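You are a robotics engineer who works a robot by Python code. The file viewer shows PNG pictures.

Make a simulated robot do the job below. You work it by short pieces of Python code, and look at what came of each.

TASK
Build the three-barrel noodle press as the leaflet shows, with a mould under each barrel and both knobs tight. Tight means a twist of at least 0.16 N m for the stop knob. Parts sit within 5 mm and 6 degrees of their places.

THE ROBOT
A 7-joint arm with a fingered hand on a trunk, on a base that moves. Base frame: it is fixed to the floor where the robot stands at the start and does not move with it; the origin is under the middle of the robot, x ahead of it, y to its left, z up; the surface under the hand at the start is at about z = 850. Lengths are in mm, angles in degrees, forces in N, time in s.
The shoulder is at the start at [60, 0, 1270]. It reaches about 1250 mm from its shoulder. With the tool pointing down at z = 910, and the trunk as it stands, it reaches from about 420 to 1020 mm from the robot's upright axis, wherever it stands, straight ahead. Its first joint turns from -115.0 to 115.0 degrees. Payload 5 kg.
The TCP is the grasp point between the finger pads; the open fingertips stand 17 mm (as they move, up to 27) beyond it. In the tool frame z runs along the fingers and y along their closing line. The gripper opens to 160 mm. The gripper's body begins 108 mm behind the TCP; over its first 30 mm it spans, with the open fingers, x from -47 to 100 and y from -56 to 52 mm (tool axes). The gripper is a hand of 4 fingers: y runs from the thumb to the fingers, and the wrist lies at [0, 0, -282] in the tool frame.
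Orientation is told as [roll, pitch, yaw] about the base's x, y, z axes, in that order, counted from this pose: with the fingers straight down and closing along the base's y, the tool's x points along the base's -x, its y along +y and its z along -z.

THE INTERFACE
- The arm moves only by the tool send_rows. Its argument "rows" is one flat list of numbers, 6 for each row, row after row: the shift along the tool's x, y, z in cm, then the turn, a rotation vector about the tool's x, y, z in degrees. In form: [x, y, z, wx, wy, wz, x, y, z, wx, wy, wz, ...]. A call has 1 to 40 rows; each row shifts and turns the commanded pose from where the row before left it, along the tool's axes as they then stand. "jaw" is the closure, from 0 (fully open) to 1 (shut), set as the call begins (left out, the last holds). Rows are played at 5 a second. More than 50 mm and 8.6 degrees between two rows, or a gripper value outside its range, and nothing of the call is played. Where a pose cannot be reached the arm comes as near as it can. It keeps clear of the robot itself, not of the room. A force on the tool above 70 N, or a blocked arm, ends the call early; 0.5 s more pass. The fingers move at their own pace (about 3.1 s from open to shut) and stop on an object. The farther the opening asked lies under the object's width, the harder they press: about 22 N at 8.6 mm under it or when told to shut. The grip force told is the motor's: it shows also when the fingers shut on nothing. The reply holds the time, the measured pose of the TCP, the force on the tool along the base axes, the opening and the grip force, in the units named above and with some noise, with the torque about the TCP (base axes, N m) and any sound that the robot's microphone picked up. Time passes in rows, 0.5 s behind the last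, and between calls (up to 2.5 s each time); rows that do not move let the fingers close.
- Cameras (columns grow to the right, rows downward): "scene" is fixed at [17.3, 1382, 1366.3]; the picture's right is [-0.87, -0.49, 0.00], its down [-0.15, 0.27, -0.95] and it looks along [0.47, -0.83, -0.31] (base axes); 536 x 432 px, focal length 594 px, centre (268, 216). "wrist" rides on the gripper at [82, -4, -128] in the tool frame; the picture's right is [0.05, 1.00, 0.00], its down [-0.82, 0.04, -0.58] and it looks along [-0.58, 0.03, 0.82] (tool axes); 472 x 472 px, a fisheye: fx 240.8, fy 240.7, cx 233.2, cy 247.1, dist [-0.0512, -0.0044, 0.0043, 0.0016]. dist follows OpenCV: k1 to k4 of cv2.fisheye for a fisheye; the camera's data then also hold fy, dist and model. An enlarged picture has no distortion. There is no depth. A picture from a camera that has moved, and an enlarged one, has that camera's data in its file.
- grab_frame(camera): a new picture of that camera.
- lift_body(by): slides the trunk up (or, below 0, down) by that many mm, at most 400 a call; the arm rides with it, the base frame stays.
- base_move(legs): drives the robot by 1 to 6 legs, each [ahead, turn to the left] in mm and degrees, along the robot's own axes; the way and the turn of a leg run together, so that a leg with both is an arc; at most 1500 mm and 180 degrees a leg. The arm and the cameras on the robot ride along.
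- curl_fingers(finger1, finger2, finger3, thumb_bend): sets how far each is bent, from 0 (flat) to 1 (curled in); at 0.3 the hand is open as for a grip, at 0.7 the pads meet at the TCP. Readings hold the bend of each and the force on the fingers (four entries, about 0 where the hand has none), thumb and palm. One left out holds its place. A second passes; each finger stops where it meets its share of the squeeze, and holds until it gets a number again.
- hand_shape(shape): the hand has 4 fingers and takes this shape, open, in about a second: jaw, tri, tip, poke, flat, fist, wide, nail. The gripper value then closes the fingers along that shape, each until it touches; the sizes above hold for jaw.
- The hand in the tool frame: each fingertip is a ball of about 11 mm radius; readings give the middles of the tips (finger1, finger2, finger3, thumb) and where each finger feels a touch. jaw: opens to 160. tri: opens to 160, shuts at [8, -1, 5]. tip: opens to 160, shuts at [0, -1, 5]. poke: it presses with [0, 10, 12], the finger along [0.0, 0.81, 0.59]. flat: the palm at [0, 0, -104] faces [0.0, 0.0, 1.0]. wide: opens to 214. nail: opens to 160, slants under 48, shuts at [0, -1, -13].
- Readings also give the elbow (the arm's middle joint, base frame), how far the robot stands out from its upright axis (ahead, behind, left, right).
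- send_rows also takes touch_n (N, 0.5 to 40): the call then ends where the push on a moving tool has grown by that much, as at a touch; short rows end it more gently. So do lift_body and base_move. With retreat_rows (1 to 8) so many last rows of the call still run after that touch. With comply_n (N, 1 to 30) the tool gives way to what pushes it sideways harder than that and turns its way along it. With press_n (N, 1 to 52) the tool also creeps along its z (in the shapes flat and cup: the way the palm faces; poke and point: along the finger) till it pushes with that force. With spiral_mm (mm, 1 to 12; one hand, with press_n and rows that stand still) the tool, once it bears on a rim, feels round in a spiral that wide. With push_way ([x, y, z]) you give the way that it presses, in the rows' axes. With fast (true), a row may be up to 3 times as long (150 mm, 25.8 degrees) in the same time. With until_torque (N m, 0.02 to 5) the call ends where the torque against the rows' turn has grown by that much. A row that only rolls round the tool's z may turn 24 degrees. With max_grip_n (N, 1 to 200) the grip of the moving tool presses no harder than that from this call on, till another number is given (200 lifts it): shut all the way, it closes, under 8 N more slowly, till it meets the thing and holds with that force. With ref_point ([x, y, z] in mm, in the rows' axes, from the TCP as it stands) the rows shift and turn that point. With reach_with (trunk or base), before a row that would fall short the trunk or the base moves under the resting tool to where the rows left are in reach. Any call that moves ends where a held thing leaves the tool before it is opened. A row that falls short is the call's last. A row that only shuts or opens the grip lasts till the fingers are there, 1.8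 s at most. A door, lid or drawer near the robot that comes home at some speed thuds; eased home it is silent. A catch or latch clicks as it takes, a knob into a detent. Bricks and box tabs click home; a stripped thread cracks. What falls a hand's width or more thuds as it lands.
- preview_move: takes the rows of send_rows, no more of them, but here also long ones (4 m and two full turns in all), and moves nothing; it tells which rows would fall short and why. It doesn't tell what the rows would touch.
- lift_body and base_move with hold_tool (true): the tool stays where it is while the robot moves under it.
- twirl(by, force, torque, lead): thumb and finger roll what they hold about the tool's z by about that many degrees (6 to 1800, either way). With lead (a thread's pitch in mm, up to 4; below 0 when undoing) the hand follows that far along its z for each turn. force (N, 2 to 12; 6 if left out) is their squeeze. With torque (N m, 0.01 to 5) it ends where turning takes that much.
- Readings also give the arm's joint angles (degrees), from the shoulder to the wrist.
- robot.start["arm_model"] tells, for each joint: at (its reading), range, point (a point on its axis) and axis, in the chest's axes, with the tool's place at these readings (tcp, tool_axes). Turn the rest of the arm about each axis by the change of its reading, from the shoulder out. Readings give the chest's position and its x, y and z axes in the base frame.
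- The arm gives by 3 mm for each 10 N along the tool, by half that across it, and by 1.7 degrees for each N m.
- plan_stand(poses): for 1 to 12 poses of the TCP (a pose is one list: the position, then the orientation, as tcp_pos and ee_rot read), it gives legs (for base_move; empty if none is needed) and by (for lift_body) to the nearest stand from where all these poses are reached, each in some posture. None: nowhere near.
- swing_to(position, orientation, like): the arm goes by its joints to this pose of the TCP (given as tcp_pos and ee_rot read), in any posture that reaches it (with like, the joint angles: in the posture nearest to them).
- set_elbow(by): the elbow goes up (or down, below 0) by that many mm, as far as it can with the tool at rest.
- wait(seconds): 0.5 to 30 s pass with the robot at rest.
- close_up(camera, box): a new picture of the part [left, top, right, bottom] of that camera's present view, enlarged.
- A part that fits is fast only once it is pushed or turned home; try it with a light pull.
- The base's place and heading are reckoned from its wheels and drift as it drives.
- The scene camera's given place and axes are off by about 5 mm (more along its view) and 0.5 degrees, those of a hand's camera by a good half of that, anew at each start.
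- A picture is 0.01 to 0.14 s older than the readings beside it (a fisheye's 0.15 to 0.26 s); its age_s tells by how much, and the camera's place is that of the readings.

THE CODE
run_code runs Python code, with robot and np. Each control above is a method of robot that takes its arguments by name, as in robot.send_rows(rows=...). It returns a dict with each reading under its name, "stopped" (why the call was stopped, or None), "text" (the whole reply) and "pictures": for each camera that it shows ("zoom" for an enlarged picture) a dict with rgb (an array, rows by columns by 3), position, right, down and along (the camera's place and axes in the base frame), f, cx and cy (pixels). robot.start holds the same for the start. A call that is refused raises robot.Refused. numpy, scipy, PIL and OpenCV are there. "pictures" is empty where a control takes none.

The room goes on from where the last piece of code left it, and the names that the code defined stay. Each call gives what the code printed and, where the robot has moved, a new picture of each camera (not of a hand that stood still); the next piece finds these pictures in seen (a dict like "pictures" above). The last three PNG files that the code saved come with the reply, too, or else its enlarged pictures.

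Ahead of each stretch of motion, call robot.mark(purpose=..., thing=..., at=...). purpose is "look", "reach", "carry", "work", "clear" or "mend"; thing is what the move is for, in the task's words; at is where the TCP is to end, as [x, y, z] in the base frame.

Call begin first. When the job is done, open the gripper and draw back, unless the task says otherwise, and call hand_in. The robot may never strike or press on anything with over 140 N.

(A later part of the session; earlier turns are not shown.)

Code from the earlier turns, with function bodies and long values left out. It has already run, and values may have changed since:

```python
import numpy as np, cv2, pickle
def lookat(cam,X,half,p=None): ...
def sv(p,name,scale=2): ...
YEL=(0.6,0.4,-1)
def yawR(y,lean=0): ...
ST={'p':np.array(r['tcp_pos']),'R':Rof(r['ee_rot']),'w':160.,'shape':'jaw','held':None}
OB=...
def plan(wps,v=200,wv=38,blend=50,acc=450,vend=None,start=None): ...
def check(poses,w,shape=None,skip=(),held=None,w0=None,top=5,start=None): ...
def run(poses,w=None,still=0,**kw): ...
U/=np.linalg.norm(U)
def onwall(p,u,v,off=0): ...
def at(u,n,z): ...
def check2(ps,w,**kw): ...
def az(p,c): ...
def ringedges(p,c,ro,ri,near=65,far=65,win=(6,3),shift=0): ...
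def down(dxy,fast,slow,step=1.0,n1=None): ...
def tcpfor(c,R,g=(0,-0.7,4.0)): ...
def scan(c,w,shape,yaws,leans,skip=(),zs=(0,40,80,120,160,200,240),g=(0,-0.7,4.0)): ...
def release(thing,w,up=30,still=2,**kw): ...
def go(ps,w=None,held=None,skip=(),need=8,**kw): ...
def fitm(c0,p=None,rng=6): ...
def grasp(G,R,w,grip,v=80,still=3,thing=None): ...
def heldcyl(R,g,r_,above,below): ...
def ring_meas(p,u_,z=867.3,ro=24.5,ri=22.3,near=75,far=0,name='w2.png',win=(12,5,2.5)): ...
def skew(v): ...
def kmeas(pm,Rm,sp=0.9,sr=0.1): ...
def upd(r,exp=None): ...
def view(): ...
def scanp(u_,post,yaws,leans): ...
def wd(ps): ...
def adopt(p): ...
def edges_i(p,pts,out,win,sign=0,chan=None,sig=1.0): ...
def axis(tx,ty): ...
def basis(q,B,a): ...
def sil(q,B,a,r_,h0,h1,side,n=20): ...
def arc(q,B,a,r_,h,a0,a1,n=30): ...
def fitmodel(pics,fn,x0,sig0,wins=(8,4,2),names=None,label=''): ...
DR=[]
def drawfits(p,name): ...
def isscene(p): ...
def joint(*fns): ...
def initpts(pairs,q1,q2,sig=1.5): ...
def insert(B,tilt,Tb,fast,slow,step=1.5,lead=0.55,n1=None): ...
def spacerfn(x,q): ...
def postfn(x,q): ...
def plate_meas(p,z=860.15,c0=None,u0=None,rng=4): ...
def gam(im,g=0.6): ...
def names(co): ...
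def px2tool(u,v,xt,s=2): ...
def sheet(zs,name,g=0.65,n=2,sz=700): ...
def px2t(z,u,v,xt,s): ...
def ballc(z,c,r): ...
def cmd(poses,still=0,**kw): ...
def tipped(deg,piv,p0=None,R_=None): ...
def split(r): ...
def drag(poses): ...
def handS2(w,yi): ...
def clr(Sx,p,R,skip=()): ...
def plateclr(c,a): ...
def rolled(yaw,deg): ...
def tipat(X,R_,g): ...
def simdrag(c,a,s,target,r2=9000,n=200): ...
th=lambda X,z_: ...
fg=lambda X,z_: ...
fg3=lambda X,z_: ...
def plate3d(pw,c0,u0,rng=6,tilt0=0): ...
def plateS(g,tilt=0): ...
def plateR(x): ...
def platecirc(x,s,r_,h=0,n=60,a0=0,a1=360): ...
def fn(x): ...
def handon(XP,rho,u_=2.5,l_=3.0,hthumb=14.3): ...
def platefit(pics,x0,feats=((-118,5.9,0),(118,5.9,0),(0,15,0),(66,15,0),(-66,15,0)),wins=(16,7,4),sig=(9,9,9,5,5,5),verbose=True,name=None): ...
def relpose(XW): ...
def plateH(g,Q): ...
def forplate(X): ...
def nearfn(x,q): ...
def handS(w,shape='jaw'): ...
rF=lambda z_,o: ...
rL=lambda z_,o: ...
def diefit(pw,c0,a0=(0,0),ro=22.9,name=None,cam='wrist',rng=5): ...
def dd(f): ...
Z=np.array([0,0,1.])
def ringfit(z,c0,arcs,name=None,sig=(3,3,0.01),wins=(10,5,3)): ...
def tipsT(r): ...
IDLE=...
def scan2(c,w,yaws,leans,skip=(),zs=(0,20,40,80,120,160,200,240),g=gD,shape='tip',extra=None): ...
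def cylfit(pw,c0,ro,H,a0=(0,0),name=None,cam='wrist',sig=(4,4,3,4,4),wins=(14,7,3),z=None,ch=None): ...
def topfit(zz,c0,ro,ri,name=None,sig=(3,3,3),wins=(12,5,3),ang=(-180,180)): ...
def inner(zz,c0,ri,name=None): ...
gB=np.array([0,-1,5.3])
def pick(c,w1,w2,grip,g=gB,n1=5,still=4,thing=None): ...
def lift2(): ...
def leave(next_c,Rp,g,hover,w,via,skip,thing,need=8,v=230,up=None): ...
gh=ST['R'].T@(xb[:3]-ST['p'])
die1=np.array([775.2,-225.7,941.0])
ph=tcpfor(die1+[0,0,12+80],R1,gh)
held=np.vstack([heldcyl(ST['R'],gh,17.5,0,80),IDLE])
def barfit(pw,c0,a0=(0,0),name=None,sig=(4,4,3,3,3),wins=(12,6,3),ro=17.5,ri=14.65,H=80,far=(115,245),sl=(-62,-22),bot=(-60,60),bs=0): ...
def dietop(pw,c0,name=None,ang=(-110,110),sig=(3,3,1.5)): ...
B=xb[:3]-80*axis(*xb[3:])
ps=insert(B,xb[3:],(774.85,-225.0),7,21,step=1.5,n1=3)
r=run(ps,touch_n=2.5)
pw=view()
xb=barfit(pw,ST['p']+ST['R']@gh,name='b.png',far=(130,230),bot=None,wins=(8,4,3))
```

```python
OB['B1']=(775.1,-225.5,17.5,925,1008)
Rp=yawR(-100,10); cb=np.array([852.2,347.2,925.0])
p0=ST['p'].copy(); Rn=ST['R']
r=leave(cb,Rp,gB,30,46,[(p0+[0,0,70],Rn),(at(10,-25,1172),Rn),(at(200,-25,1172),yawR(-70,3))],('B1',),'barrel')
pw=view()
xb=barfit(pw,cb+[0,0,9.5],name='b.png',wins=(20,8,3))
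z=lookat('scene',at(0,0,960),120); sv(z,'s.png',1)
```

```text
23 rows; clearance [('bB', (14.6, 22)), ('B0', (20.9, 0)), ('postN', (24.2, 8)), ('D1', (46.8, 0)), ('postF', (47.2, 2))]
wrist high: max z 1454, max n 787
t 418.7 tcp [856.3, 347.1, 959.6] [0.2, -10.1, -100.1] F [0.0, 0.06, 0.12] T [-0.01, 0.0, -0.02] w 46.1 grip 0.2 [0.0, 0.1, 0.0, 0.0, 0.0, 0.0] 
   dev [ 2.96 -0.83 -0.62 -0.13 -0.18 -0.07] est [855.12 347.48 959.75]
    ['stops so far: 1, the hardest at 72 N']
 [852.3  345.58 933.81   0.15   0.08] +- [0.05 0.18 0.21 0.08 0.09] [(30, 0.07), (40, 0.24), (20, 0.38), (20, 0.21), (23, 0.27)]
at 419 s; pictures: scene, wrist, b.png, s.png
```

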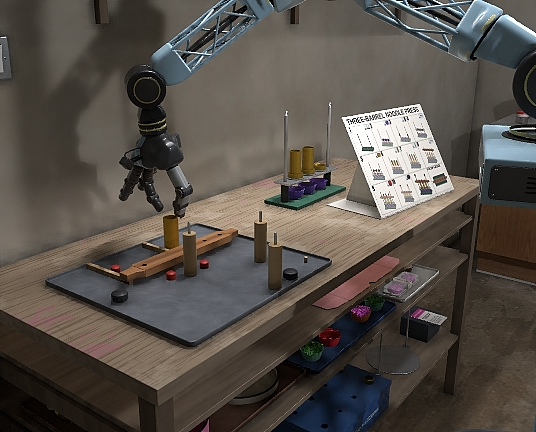

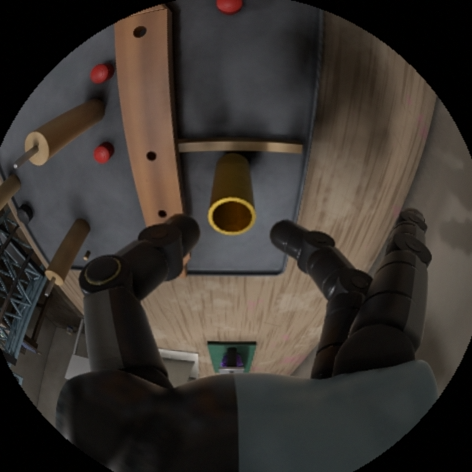

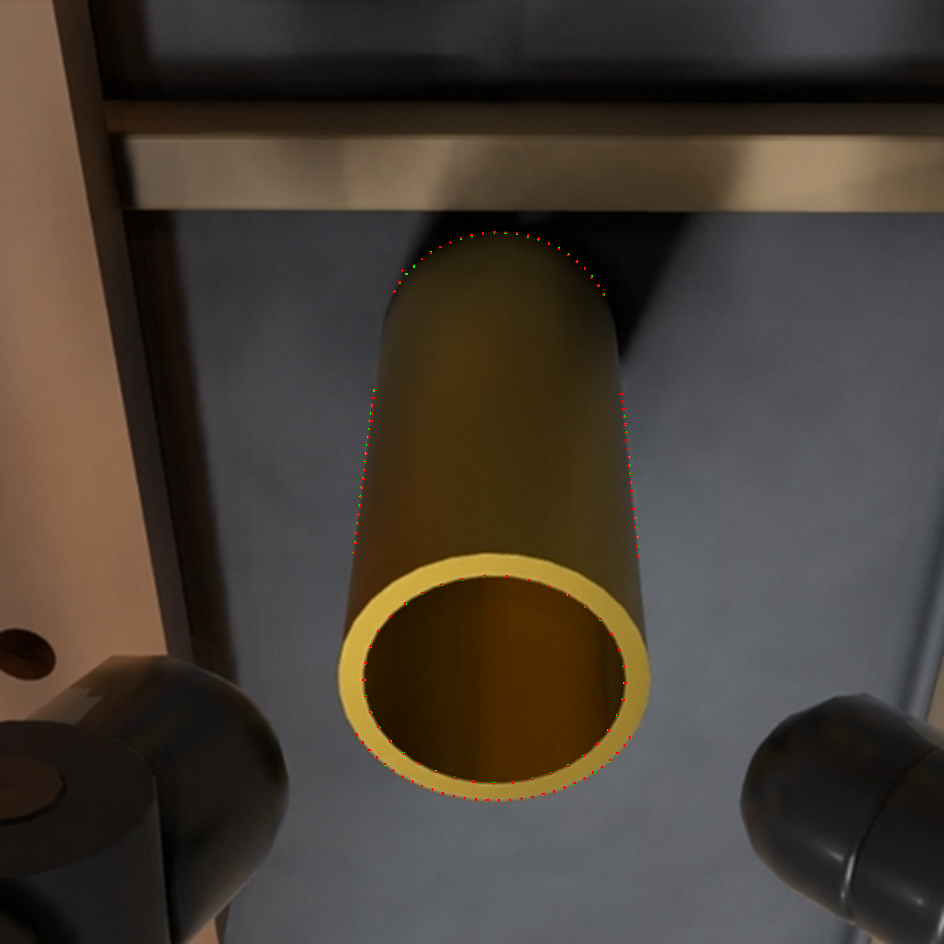

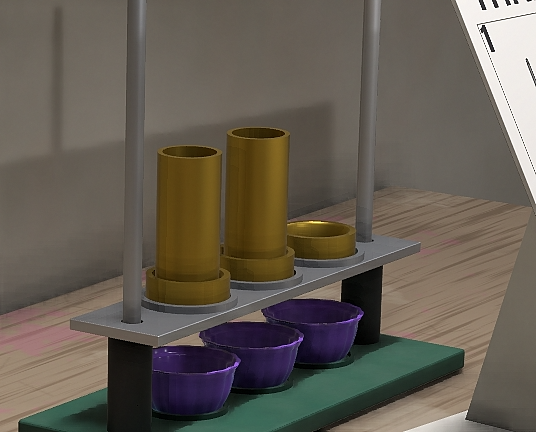

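```python
r=pick([xb[0],xb[1],xb[2]-9],46,24,9)
pw=view(); xb=barfit(pw,xb[:3],name='b.png',far=(130,230),wins=(10,5,3))
gh=ST['R'].T@(xb[:3]-ST['p']); print(gh)
OB.pop('bB',None)
R2=yawR(-100,10)
die2=np.array([766.9,-291.0,941.0])
ph=tcpfor(die2+[0,0,12+80],R2,gh)
held=np.vstack([heldcyl(ST['R'],gh,17.5,0,80),IDLE])
p0=ST['p'].copy()
wps=[(p0+[0,0,80],ST['R']),(at(230,-48,1180),R2),(at(40,-48,1190),R2),(at(-50,-8,1170),R2),(ph+[0,0,60]+3*U,R2),(ph,R2)]
ps=lift2(); ps+=plan(wps,v=220,blend=55,acc=400,start=ps[-1])
m=check(ps[2:],32,held=held,skip=('floor',),top=8,start=ps[1])
```

```text
d [ -2.02  -1.36 -29.87]
5 rows; clearance [('bB', (4.8, 3)), ('bar', (34.9, 4)), ('stick0', (55.0, 4)), ('rimB', (60.0, 4))]
t 420.2 tcp [852.4, 347.1, 930.2] [0.2, -10.1, -100.1] F [1.2, -0.1, 0.2] T [-0.01, -0.01, -0.03] w 46.1 grip 0.0 [0.1, 0.0, 0.0, 0.0, 0.0, 0.0] 
   dev [-1.03  0.78  0.17 -0.09 -0.03  0.01] est [853.13 346.52 930.07]
    ['stops so far: 1, the hardest at 72 N']
t 422.1 tcp [852.4, 347.0, 929.8] [0.2, -10.1, -100.1] F [0.04, -0.13, 0.05] T [0.0, -0.01, 0.0] w 30.6 grip 8.8 [0.0, 7.4, 0.1, 0.0, 7.5, 0.0] 
   dev [-0.73  0.48 -0.27 -0.07 -0.03  0.01] est [853.11 346.54 930.05]
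    ['touch: [-, [-0.9, 17.5, 6.0], -, [0.8, -18.3, 3.9]]', 'stops so far: 1, the hardest at 72 N']
[[30.0, 105.3, -0.2], [0.1, 24.7, 5.5], [-29.6, 100.4, 3.2], [-0.6, -28.1, 4.6]]
 [852.39 345.43 933.94   0.1    0.08] +- [0.06 0.17 0.16 0.08 0.1 ] [(30, 0.07), (40, 0.26), (20, 0.35), (20, 0.21), (23, 0.23)]
[-1.86 -0.47 -3.68]
23 rows; clearance [('stick0', (9.7, 0)), ('D2', (10.6, 22)), ('ring2', (22.9, 22)), ('postF', (24.8, 22)), ('postN', (26.7, 14)), ('plate', (26.9, 22)), ('D1', (27.0, 22)), ('B1', (27.4, 20))]
at 422 s; pictures: scene, wrist, b.png
```

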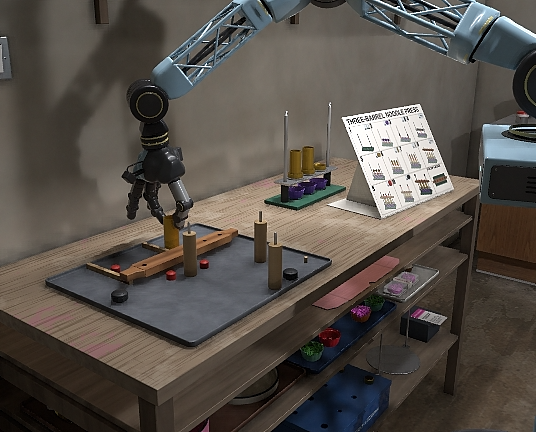

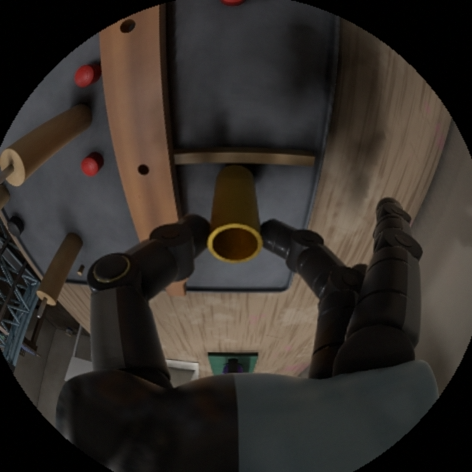

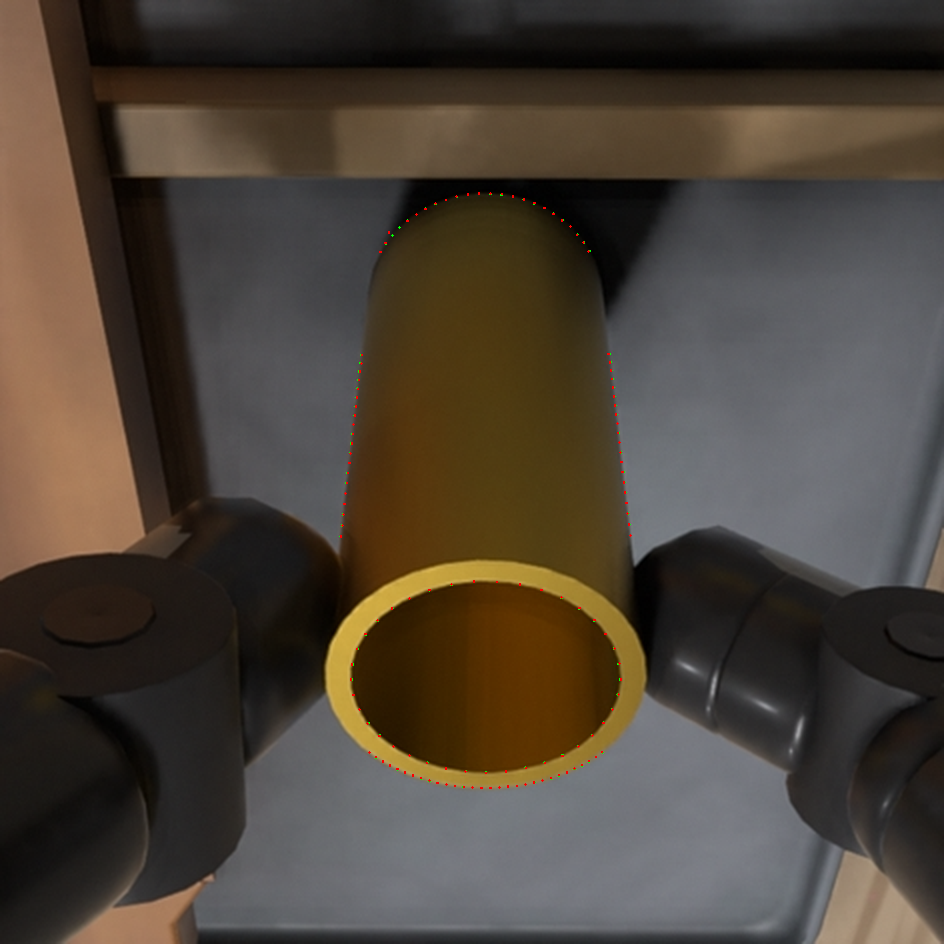

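```python
robot.mark(purpose='carry',thing='barrel',at=(ph-[0,0,25]).tolist())
r=go(ps,held=held,need=-2,still=6)
pw=view()
xb=barfit(pw,ST['p']+ST['R']@gh,name='b.png',far=(130,230),wins=(14,6,3)); print(ST['R'].T@(xb[:3]-ST['p']))
xt=dietop(pw,die2+[0,0,.7],'t.png')
B=xb[:3]-80*axis(*xb[3:]); print(B)
```

```text
25 rows; clearance [('stick0', (9.6, 0)), ('D2', (10.6, 24)), ('ring2', (22.9, 24)), ('postF', (24.8, 24)), ('postN', (26.7, 16))]
wrist high: max z 1465, max n 795
t 428.4 tcp [765.8, -290.4, 1027.0] [-0.1, -10.0, -100.2] F [0.01, 0.16, -2.15] T [0.02, 0.02, -0.02] w 30.0 grip 8.8 [0.0, 7.3, 0.0, 0.1, 7.2, 0.0] 
   dev [-1.78 -0.5  -2.06  0.02  0.1  -0.22] est [ 766.55 -290.12 1027.98]
    ['touch: [-, [-0.6, 16.4, 5.3], -, [1.8, -17.3, 3.8]]', 'stops so far: 1, the hardest at 72 N']
 [ 765.74 -291.34 1031.16    0.43   -0.41] +- [0.06 0.17 0.16 0.08 0.1 ] [(30, 0.23), (40, 0.41), (20, 0.24), (19, 0.19), (21, 0.32)]
[-1.79 -0.37 -3.41]
 [ 767.42 -290.33  942.4 ] +- [0.03 0.13 0.32] [(40, 0.22), (39, 0.3)]
[ 765.14 -290.78  951.16]
at 428 s; pictures: scene, wrist, b.png, t.png
```

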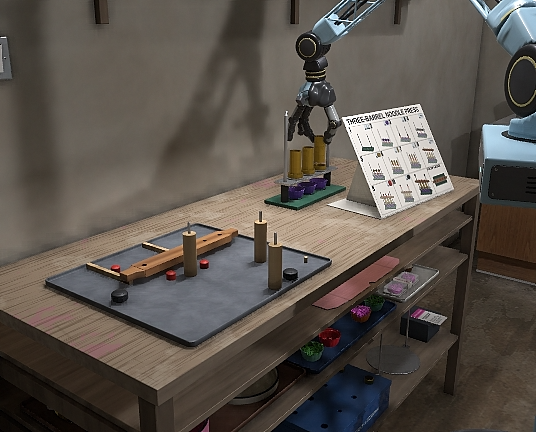

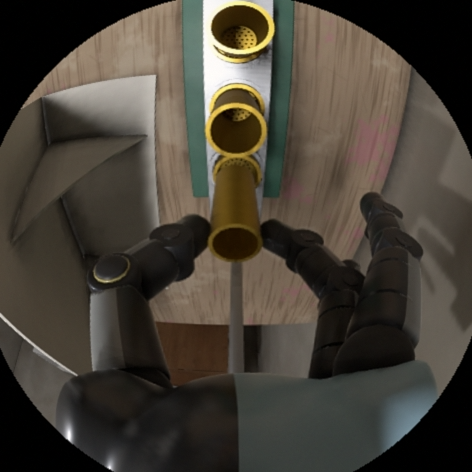

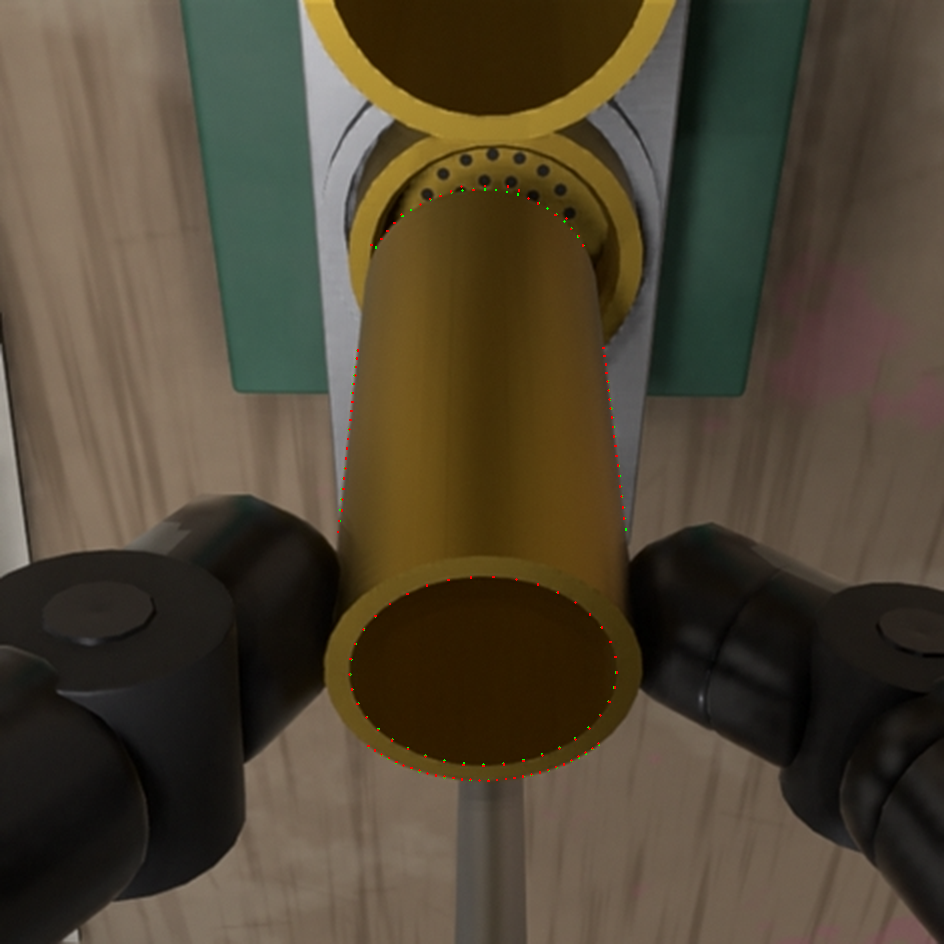

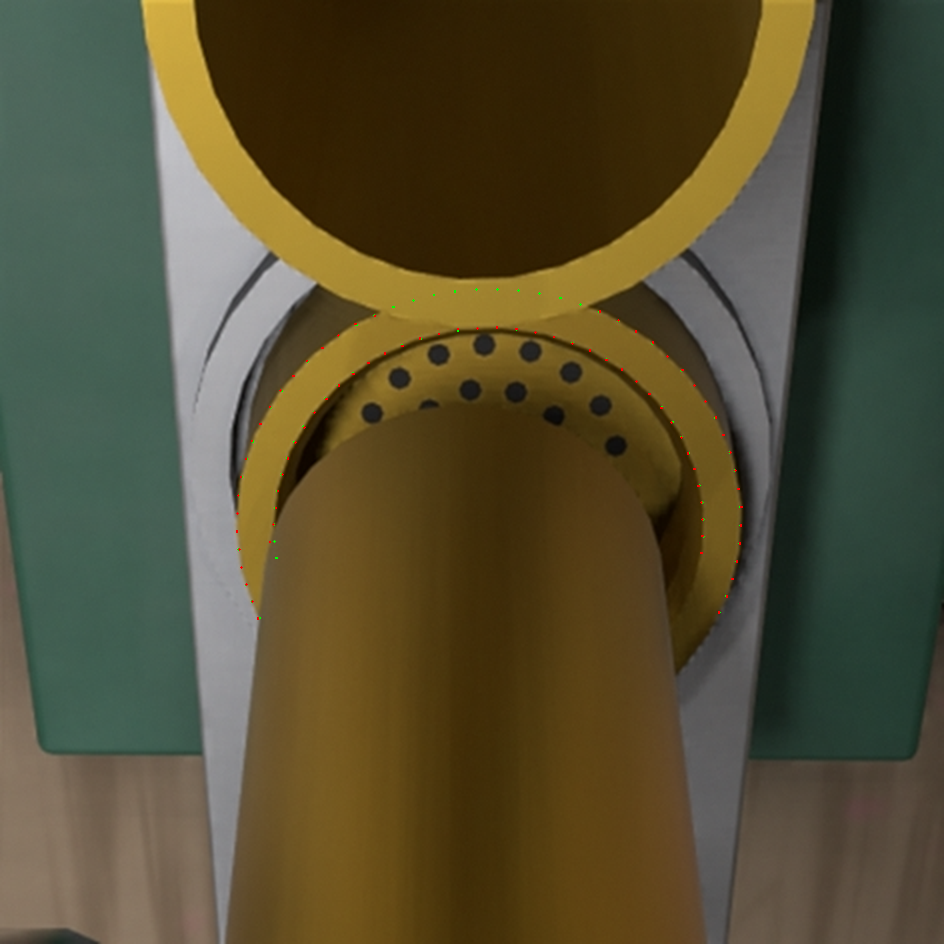

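```python
ps=insert(B,xb[3:],(767.3,-290.45),7.5,21,step=1.5,n1=3,lead=0.66)
r=run(ps,touch_n=2.5)
pw=view(); xb=barfit(pw,ST['p']+ST['R']@gh,name='b.png',far=(130,230),bot=None,wins=(8,4,3)); print(r['stopped'])
zs=(0,20,40,80,120,160,200)
OB['B2']=(767.2,-290.7,17.5,925,1008)
for b in('pA','pB','pC'):
    print(b); scan2([*OB[b][:2],940],40,[-130,-100,-70,-40,-10,20,50,80],[0,8],skip=('floor',b,b+'p'),zs=(0,20,40,80))
print('near'); scan2(at(66,0,1025),38,[45,55,65,82],[6,8,10],skip=('floor','B0'),zs=zs)
print('far'); scan2(at(-66,0,1025),38,[-120,-100,-80],[6,8,10],skip=('floor','B2'),zs=zs)
```

```text
t 430.5 tcp [769.5, -290.2, 1015.5] [0.7, -10.0, -100.2] F [0.7, -0.9, -1.6] T [0.01, 0.01, -0.02] w 29.9 grip 9.2 [0.0, 8.2, 0.1, 0.0, 8.2, 0.0] STOP: stopped in row 8: the force on the tool changed by as much as was asked; the commanded pos
   dev [ 1.61 -0.82 16.51  0.27 -0.25  0.04] est [ 767.84 -289.99 1015.4 ]
    ['touch: [-, [-1.1, 16.1, 6.5], -, [1.7, -17.6, 3.3]]', 'stops so far: 1, the hardest at 72 N']
 [ 767.78 -291.22 1018.85    0.73   -0.15] +- [0.06 0.2  0.19 0.09 0.2 ] [(30, 0.25), (40, 0.37), (19, 0.09), (19, 0.19)]
stopped in row 8: the force on the tool changed by as much as was asked; the commanded pose now lies on the row's line, as far along as the tool got
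pA
lean 0 -130:1pB/4pBp  -100:31pB/40pC  -70:38pC/47pCp  -40:57k1/67pC  -10:55k1/68rimF  20:56k1/69rimF  50:61k1/63pBp  80:68k1/68rimF
lean 8 -130:3pBp/4pB  -100:32pB/38pC  -70:39pC/47pCp  -40:57k1/69rimF  -10:55k1/64rimF  20:56k1/69rimF  50:61k1/61pBp  80:68k1/68rimF
pB
lean 0 -130:48bar/63pAp  -100:48bar/79peg2  -70:47bar/47pC  -40:19pC/28pCp  -10:22pC/31pCp  20:4pA/10pAp  50:1pA/4pAp  80:31pA/40pAp
lean 8 -130:44bar/61pAp  -100:44bar/76pAp  -70:44pC/51bar  -40:18pC/28pCp  -10:26pC/33pCp  20:-1pA/8pAp  50:3pAp/4pA  80:32pA/43pAp
pC
lean 0 -130:45bar/62c2  -100:46bar/65stick0  -70:45bar/60c1  -40:45bar/57c1  -10:46bar/58c1  20:53bar/59c2  50:48bar/63c2  80:40pA/47bar
lean 8 -130:42bar/62c2  -100:42bar/66c1  -70:41bar/60c1  -40:44bar/57c1  -10:50bar/58c1  20:53bar/59c2  50:48bar/63c2  80:38pA/47bar
near
lean 6 45:8postN/27B1  55:14postN/25leaf  65:10leaf/15postN  82:2leaf/17postN
lean 8 45:12postN/27B1  55:17postN/24leaf  65:9leaf/19postN  82:2leaf/21postN
lean 10 45:15postN/27B1  55:21postN/22leaf  65:9leaf/23postN  82:2leaf/25postN
far
lean 6 -120:14postF/36B1  -100:16postF/46B1  -80:15postF/39B1
lean 8 -120:17postF/36B1  -100:20postF/46B1  -80:18postF/39B1
lean 10 -120:21postF/36B1  -100:24postF/46B1  -80:22postF/39B1
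at 431 s; pictures: scene, wrist, b.png
```

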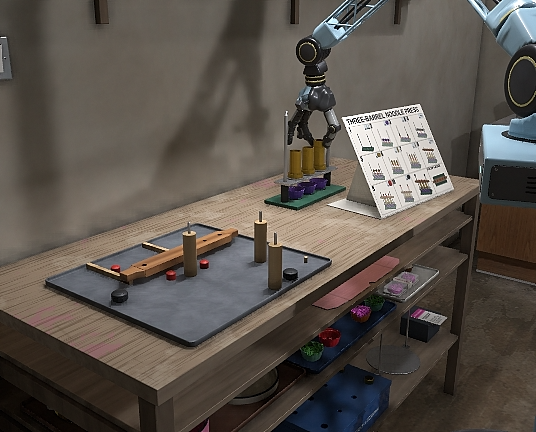

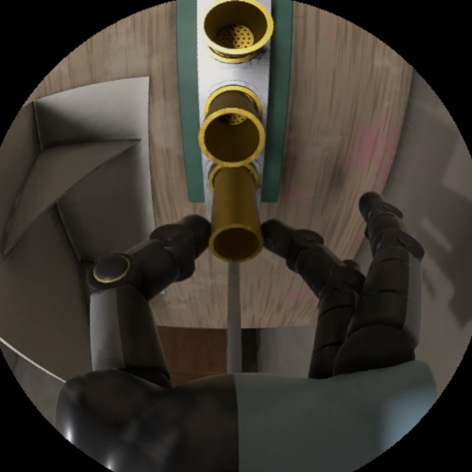

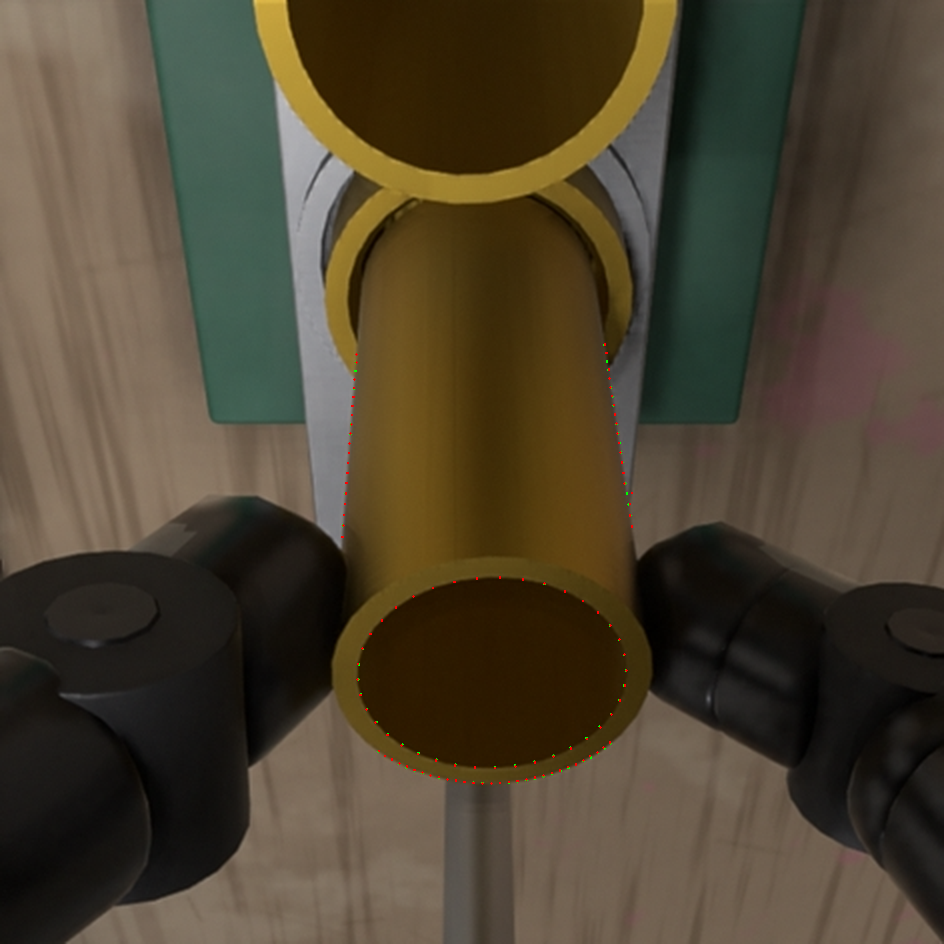

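```python
zz=lookat('wrist',die2,32,pw)
def fn(x,q): return [(arc(q,x[:3],Z,22.6,0,40,110,25),-1,YEL),(arc(q,x[:3],Z,22.6,0,-110,-40,25),-1,YEL),(arc(q,x[:3],Z,19.3,0,35,90,20),1,YEL),(arc(q,x[:3],Z,19.3,0,-90,-35,20),1,YEL)]
DR.clear(); xt=fitmodel([zz],fn,[767.4,-290.3,942],(3,3,0.5),wins=(10,5,3)); drawfits(zz,'t.png')
print(xb[:3]-80*axis(*xb[3:]))
z=lookat('scene',die2+[0,0,10],50); sv(z,'s.png',2)
```

```text
[ 766.81 -290.21  941.98] +- [0.02 0.09 0.2 ] [(25, 0.22), (25, 0.24), (20, 0.33), (20, 0.28)]
[ 766.77 -291.01  938.86]
at 431 s; pictures: t.png, s.png
```

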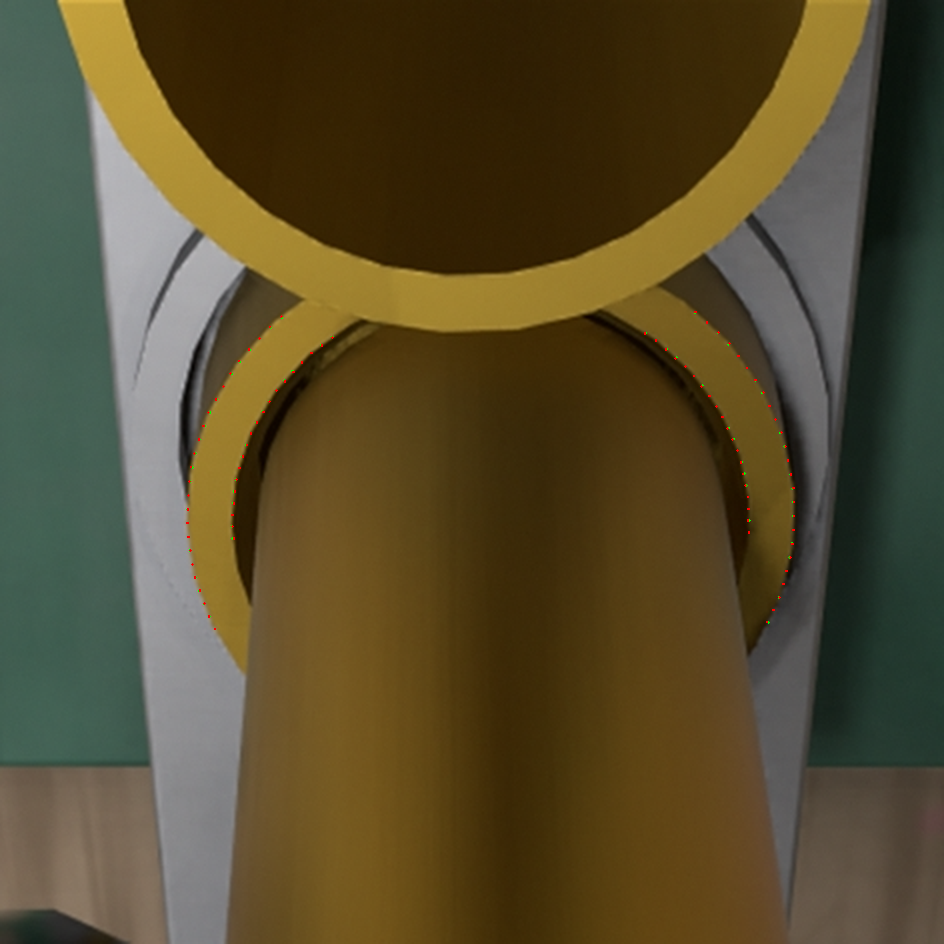

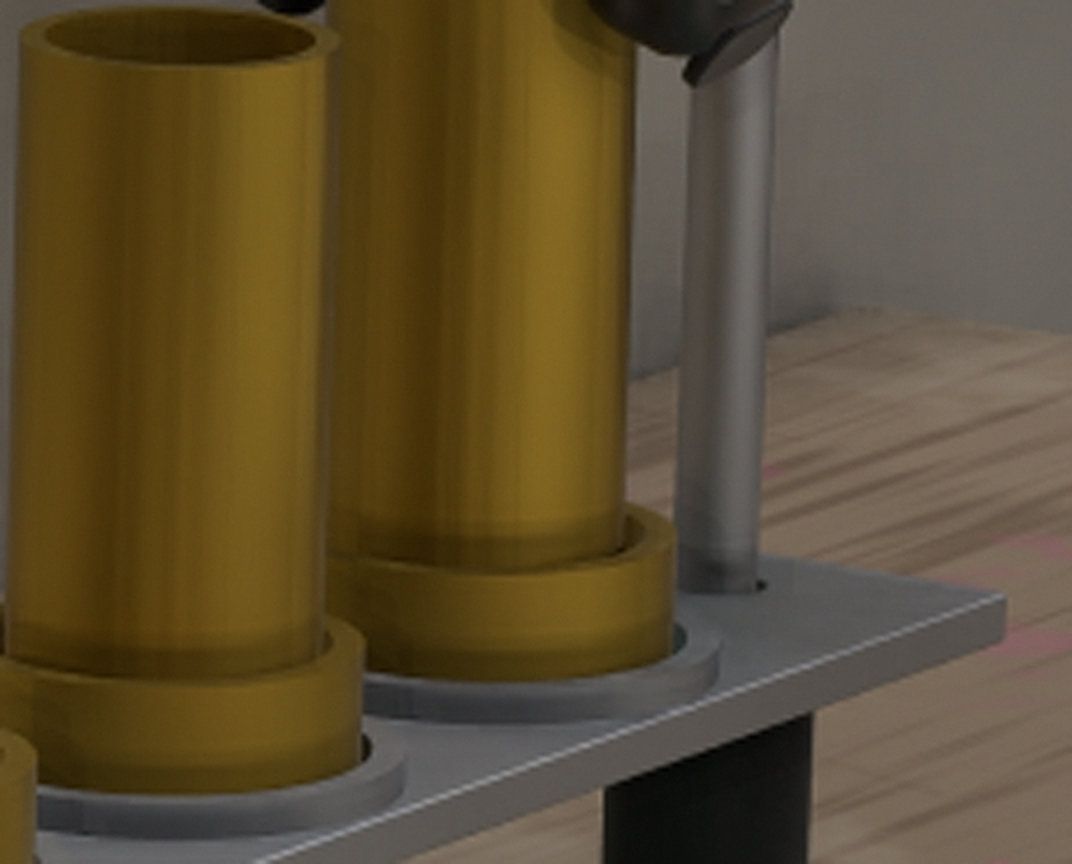

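```python
B=xb[:3]-80*axis(*xb[3:])
ps=insert(B,xb[3:],(766.8,-290.3),2,13.5,step=1.5,n1=2,lead=0.5)
r=run(ps,touch_n=3.5)
pw=view(); xb=barfit(pw,ST['p']+ST['R']@gh,name='b.png',far=(130,230),bot=None,wins=(8,4,3)); print(r['stopped'])
```

```text
t 433.4 tcp [766.8, -288.6, 1004.1] [1.3, -10.1, -100.4] F [-0.5, -0.6, -0.8] T [0.03, 0.0, 0.0] w 30.0 grip 9.2 [0.1, 8.4, 0.0, 0.1, 8.6, 0.0] STOP: stopped in row 11: the force on the tool changed by as much as was asked; the commanded po
   dev [-0.09  0.51  4.45 -0.02  0.15 -0.03] est [ 767.05 -289.15 1004.04]
    ['touch: [-, [-1.9, 17.6, 5.9], -, [0.5, -16.5, 3.9]]', 'stops so far: 1, the hardest at 72 N']
 [ 766.99 -290.12 1008.48    0.33    0.29] +- [0.06 0.2  0.19 0.09 0.2 ] [(30, 0.23), (40, 0.33), (19, 0.22), (20, 0.16)]
stopped in row 11: the force on the tool changed by as much as was asked; the commanded pose now lies on the row's line, as far along as the tool got
at 433 s; pictures: scene, wrist, b.png
```

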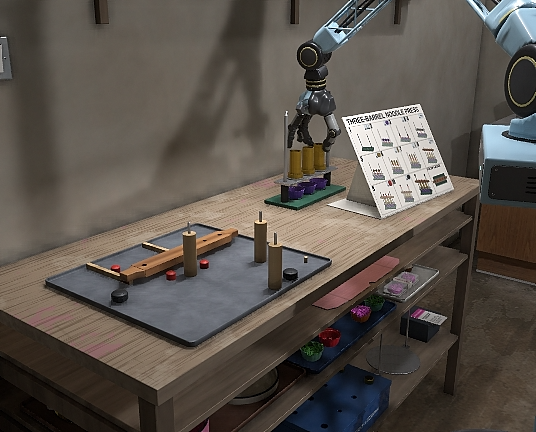

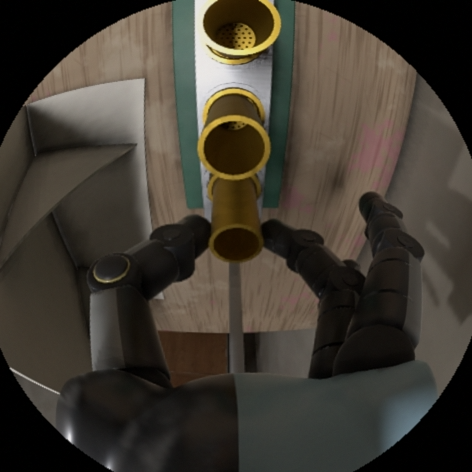

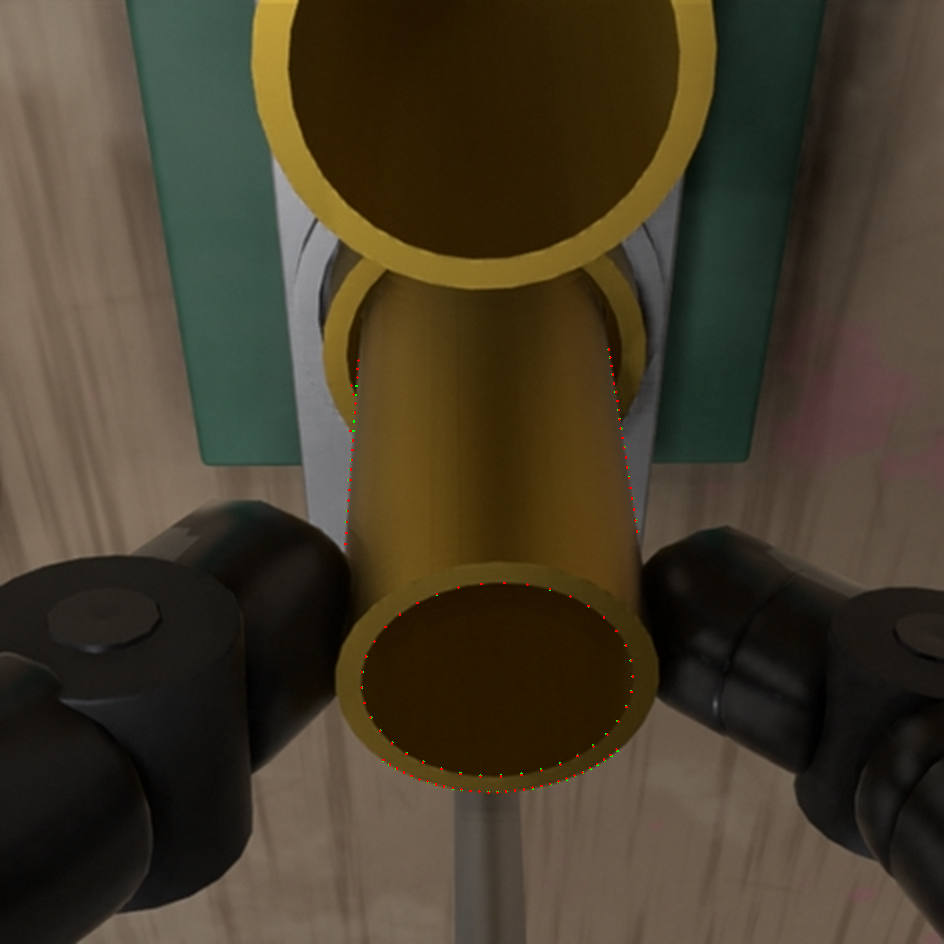

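```python
Rp=yawR(-100,8); cp=np.array([635.3,305.0,943.5])
p0=ST['p'].copy(); Rn=ST['R']
r=leave(cp,Rp,gB,30,43,[(p0+[0,0,70]+3*U,Rn),(at(-40,-20,1175),Rp),(at(200,-45,1172),Rp)],('B2',),'plunger')
pw=view()
zz=lookat('wrist',cp+[0,0,-25],62,pw); sv(zz,'b.png')
z=lookat('scene',at(0,0,960),120); sv(z,'s.png',1)
```

```text
23 rows; clearance [('pBp', (18.1, 22)), ('pB', (20.2, 22)), ('postF', (20.7, 1)), ('postN', (25.1, 10)), ('B1', (40.0, 0))]
wrist high: max z 1453, max n 786
t 440.0 tcp [635.7, 305.9, 975.8] [-0.3, -8.0, -99.9] F [-0.2, 0.07, -0.31] T [0.01, 0.02, 0.0] w 44.5 grip 0.1 [0.0, 0.0, 0.0, 0.1, 0.0, 0.0] 
   dev [-0.71  0.35 -2.95  0.05  0.29  0.06] est [635.94 305.68 977.03]
    ['stops so far: 1, the hardest at 72 N']
at 440 s; pictures: scene, wrist, b.png, s.png
```

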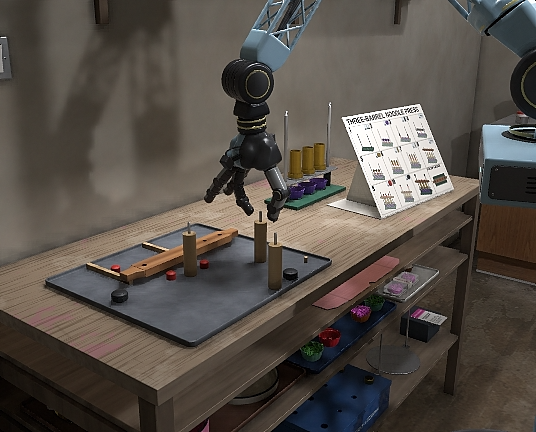

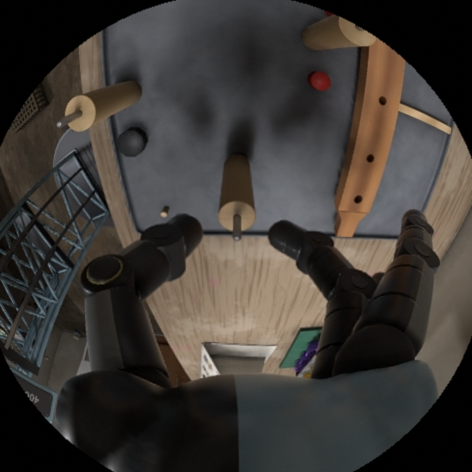

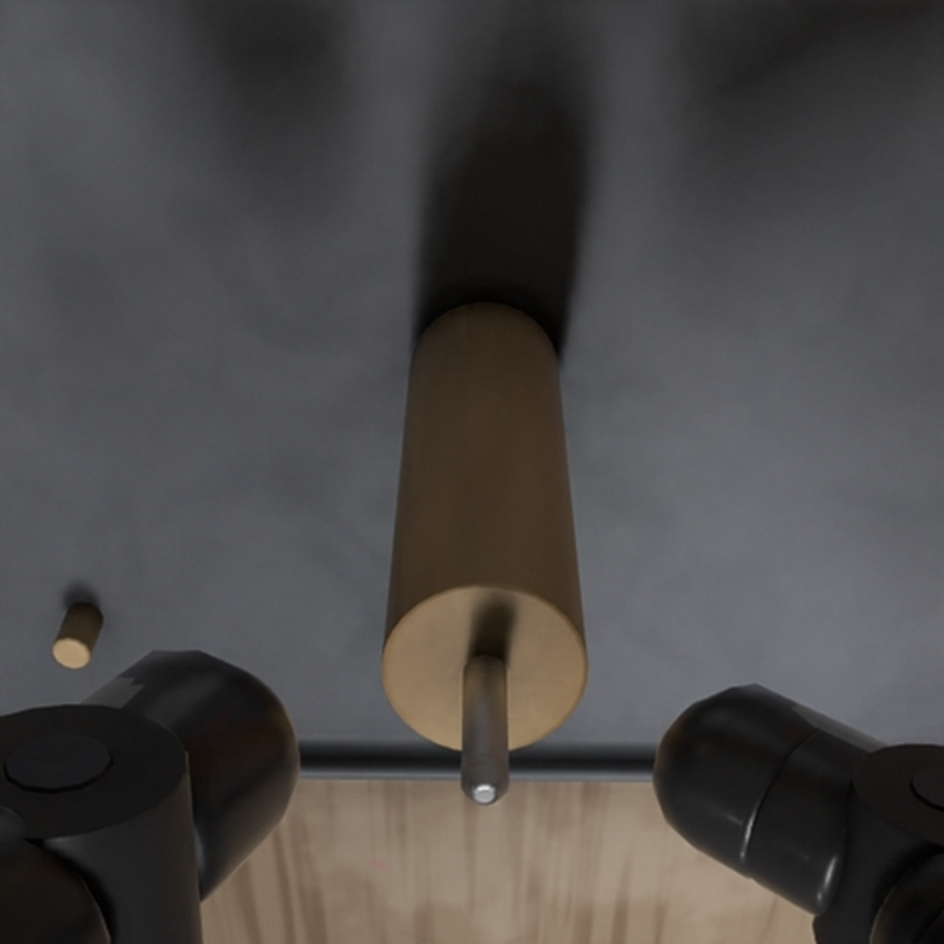

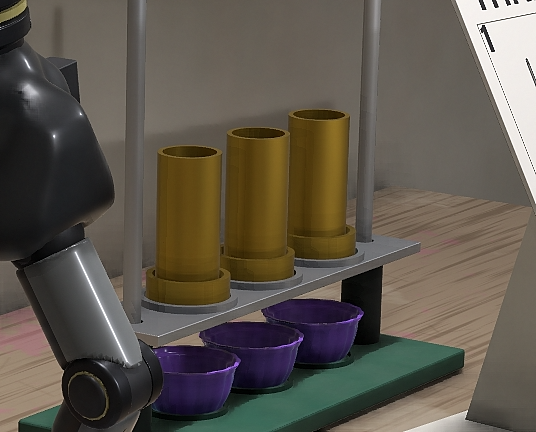

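```python
def plfit(pw,c0,a0=(0,0),name=None,sig=(4,4,3,3,3),wins=(16,7,3),ro=14.0,H=94,sl=(-80,-22),bot=(-60,60),side=True):
    zz=lookat('wrist',np.array(c0)-[0,0,28],56,pw)
    def fn(x,q):
        a=axis(x[3],x[4]);B=x[:3]
        o=[(arc(q,B,a,ro,0,-65,65,24),0,None),(arc(q,B,a,ro,0,112,160,12),0,None),(arc(q,B,a,ro,0,-160,-112,12),0,None),(sil(q,B,a,ro,*sl,1),0,None),(sil(q,B,a,ro,*sl,-1),0,None)]
        if bot: o.append((arc(q,B,a,ro,-H,*bot,24),0,None))
        return o
    DR.clear(); x_=fitmodel([zz],fn,[*c0,*a0],sig,wins=wins)
    if name: drawfits(zz,name)
    return x_
xp=plfit(pw,cp+[0,0,4.7],name='b.png')
```

```text
[635.98 302.48 948.02  -0.1    0.04] +- [0.07 0.24 0.33 0.07 0.09] [(23, 0.23), (12, 0.18), (12, 0.24), (20, 0.18), (20, 0.24), (22, 0.1)]
at 440 s; pictures: b.png
```

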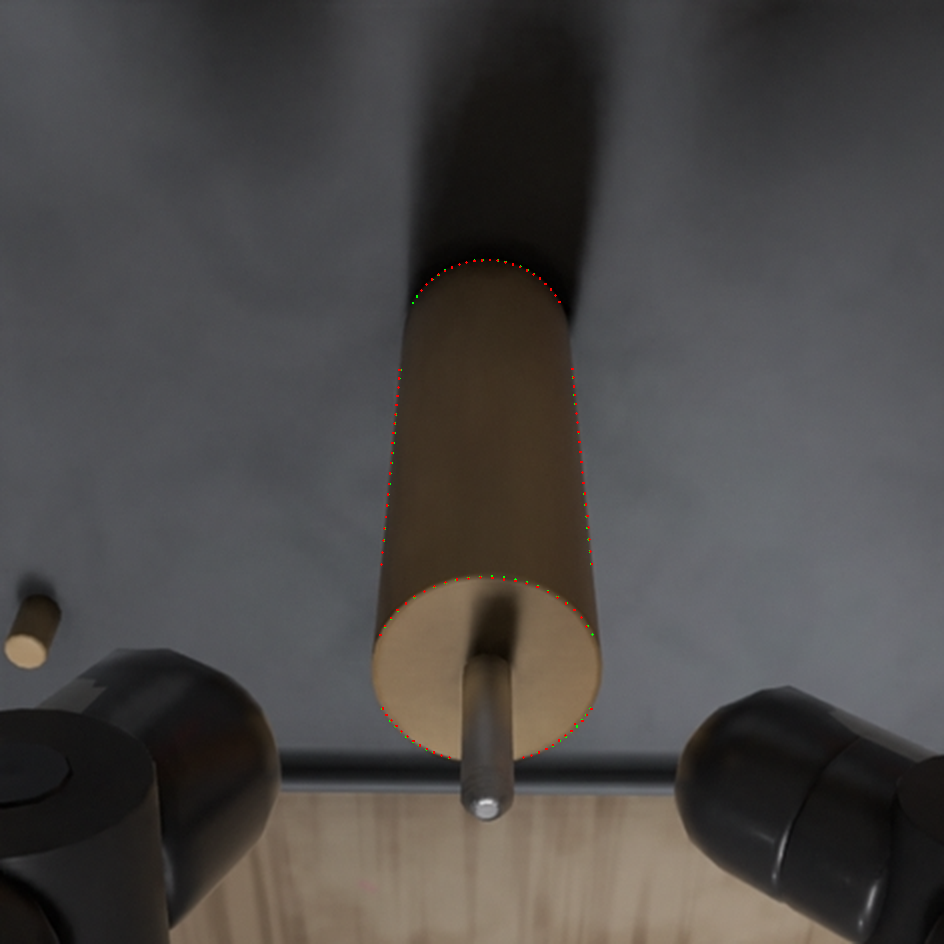

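```python
gP=np.array([0,-0.7,5.3])
r=pick([xp[0],xp[1],xp[2]-5],38,18,7,g=gP)
pw=view(); xp=plfit(pw,xp[:3],name='b.png',wins=(10,5,3))
gh=ST['R'].T@(xp[:3]-ST['p']); print(gh)
OB.pop('pB',None);OB.pop('pBp',None)
R2=yawR(-100,8)
bar2=np.array([767.0,-290.3,1008.0])
ph=tcpfor(bar2+[0,0,12+94],R2,gh)
held=np.vstack([heldcyl(ST['R'],gh,14,0,94),IDLE])
p0=ST['p'].copy()
wps=[(p0+[0,0,70],ST['R']),(at(230,-45,1175),R2),(at(40,-45,1185),R2),(at(-55,-5,1172),R2),(ph,R2)]
ps=lift2(); ps+=plan(wps,v=220,blend=45,acc=400,start=ps[-1])
m=check(ps[2:],25,held=held,skip=('floor',),top=8,start=ps[1])
```

```text
d [  1.19  -2.66 -28.34]
5 rows; clearance [('pB', (3.9, 4)), ('pBp', (14.9, 4)), ('bar', (48.3, 4)), ('pAp', (79.6, 4))]
t 441.5 tcp [634.3, 304.7, 946.8] [-0.3, -8.0, -100.0] F [0.2, 0.3, -0.5] T [-0.03, -0.01, 0.02] w 36.9 grip 0.1 [0.0, 0.1, 0.1, 0.0, 0.0, 0.0] 
   dev [-2.51  1.61 -1.47  0.11  0.13 -0.11] est [636.1  303.52 947.86]
    ['stops so far: 1, the hardest at 72 N']
t 443.2 tcp [634.7, 304.6, 946.7] [-0.3, -8.0, -99.9] F [0.13, 0.04, 0.08] T [-0.01, 0.02, 0.0] w 24.6 grip 6.9 [0.0, 6.0, 0.1, 0.0, 6.0, 0.1] 
   dev [-1.4   1.08 -1.16  0.08  0.09  0.01] est [636.05 303.56 947.82]
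    ['touch: [-, [-0.9, 13.5, 6.0], -, [0.7, -14.2, 4.4]]', 'stops so far: 1, the hardest at 72 N']
[[30.4, 100.6, 1.7], [-0.2, 21.7, 5.9], [-30.1, 105.0, 0.6], [0.0, -24.4, 4.3]]
 [636.2  302.76 947.91   0.72   0.03] +- [0.07 0.24 0.27 0.07 0.1 ] [(24, 0.42), (12, 0.24), (12, 0.31), (20, 0.1), (20, 0.08), (22, 0.07)]
[-1.01  0.39 -0.22]
20 rows; clearance [('B2', (11.0, 19)), ('postN', (25.6, 13)), ('postF', (34.4, 19)), ('B1', (35.8, 19)), ('peg2', (37.2, 0)), ('bar', (56.3, 0)), ('rimR', (69.2, 0)), ('D2', (77.7, 19))]
at 443 s; pictures: scene, wrist, b.png
```

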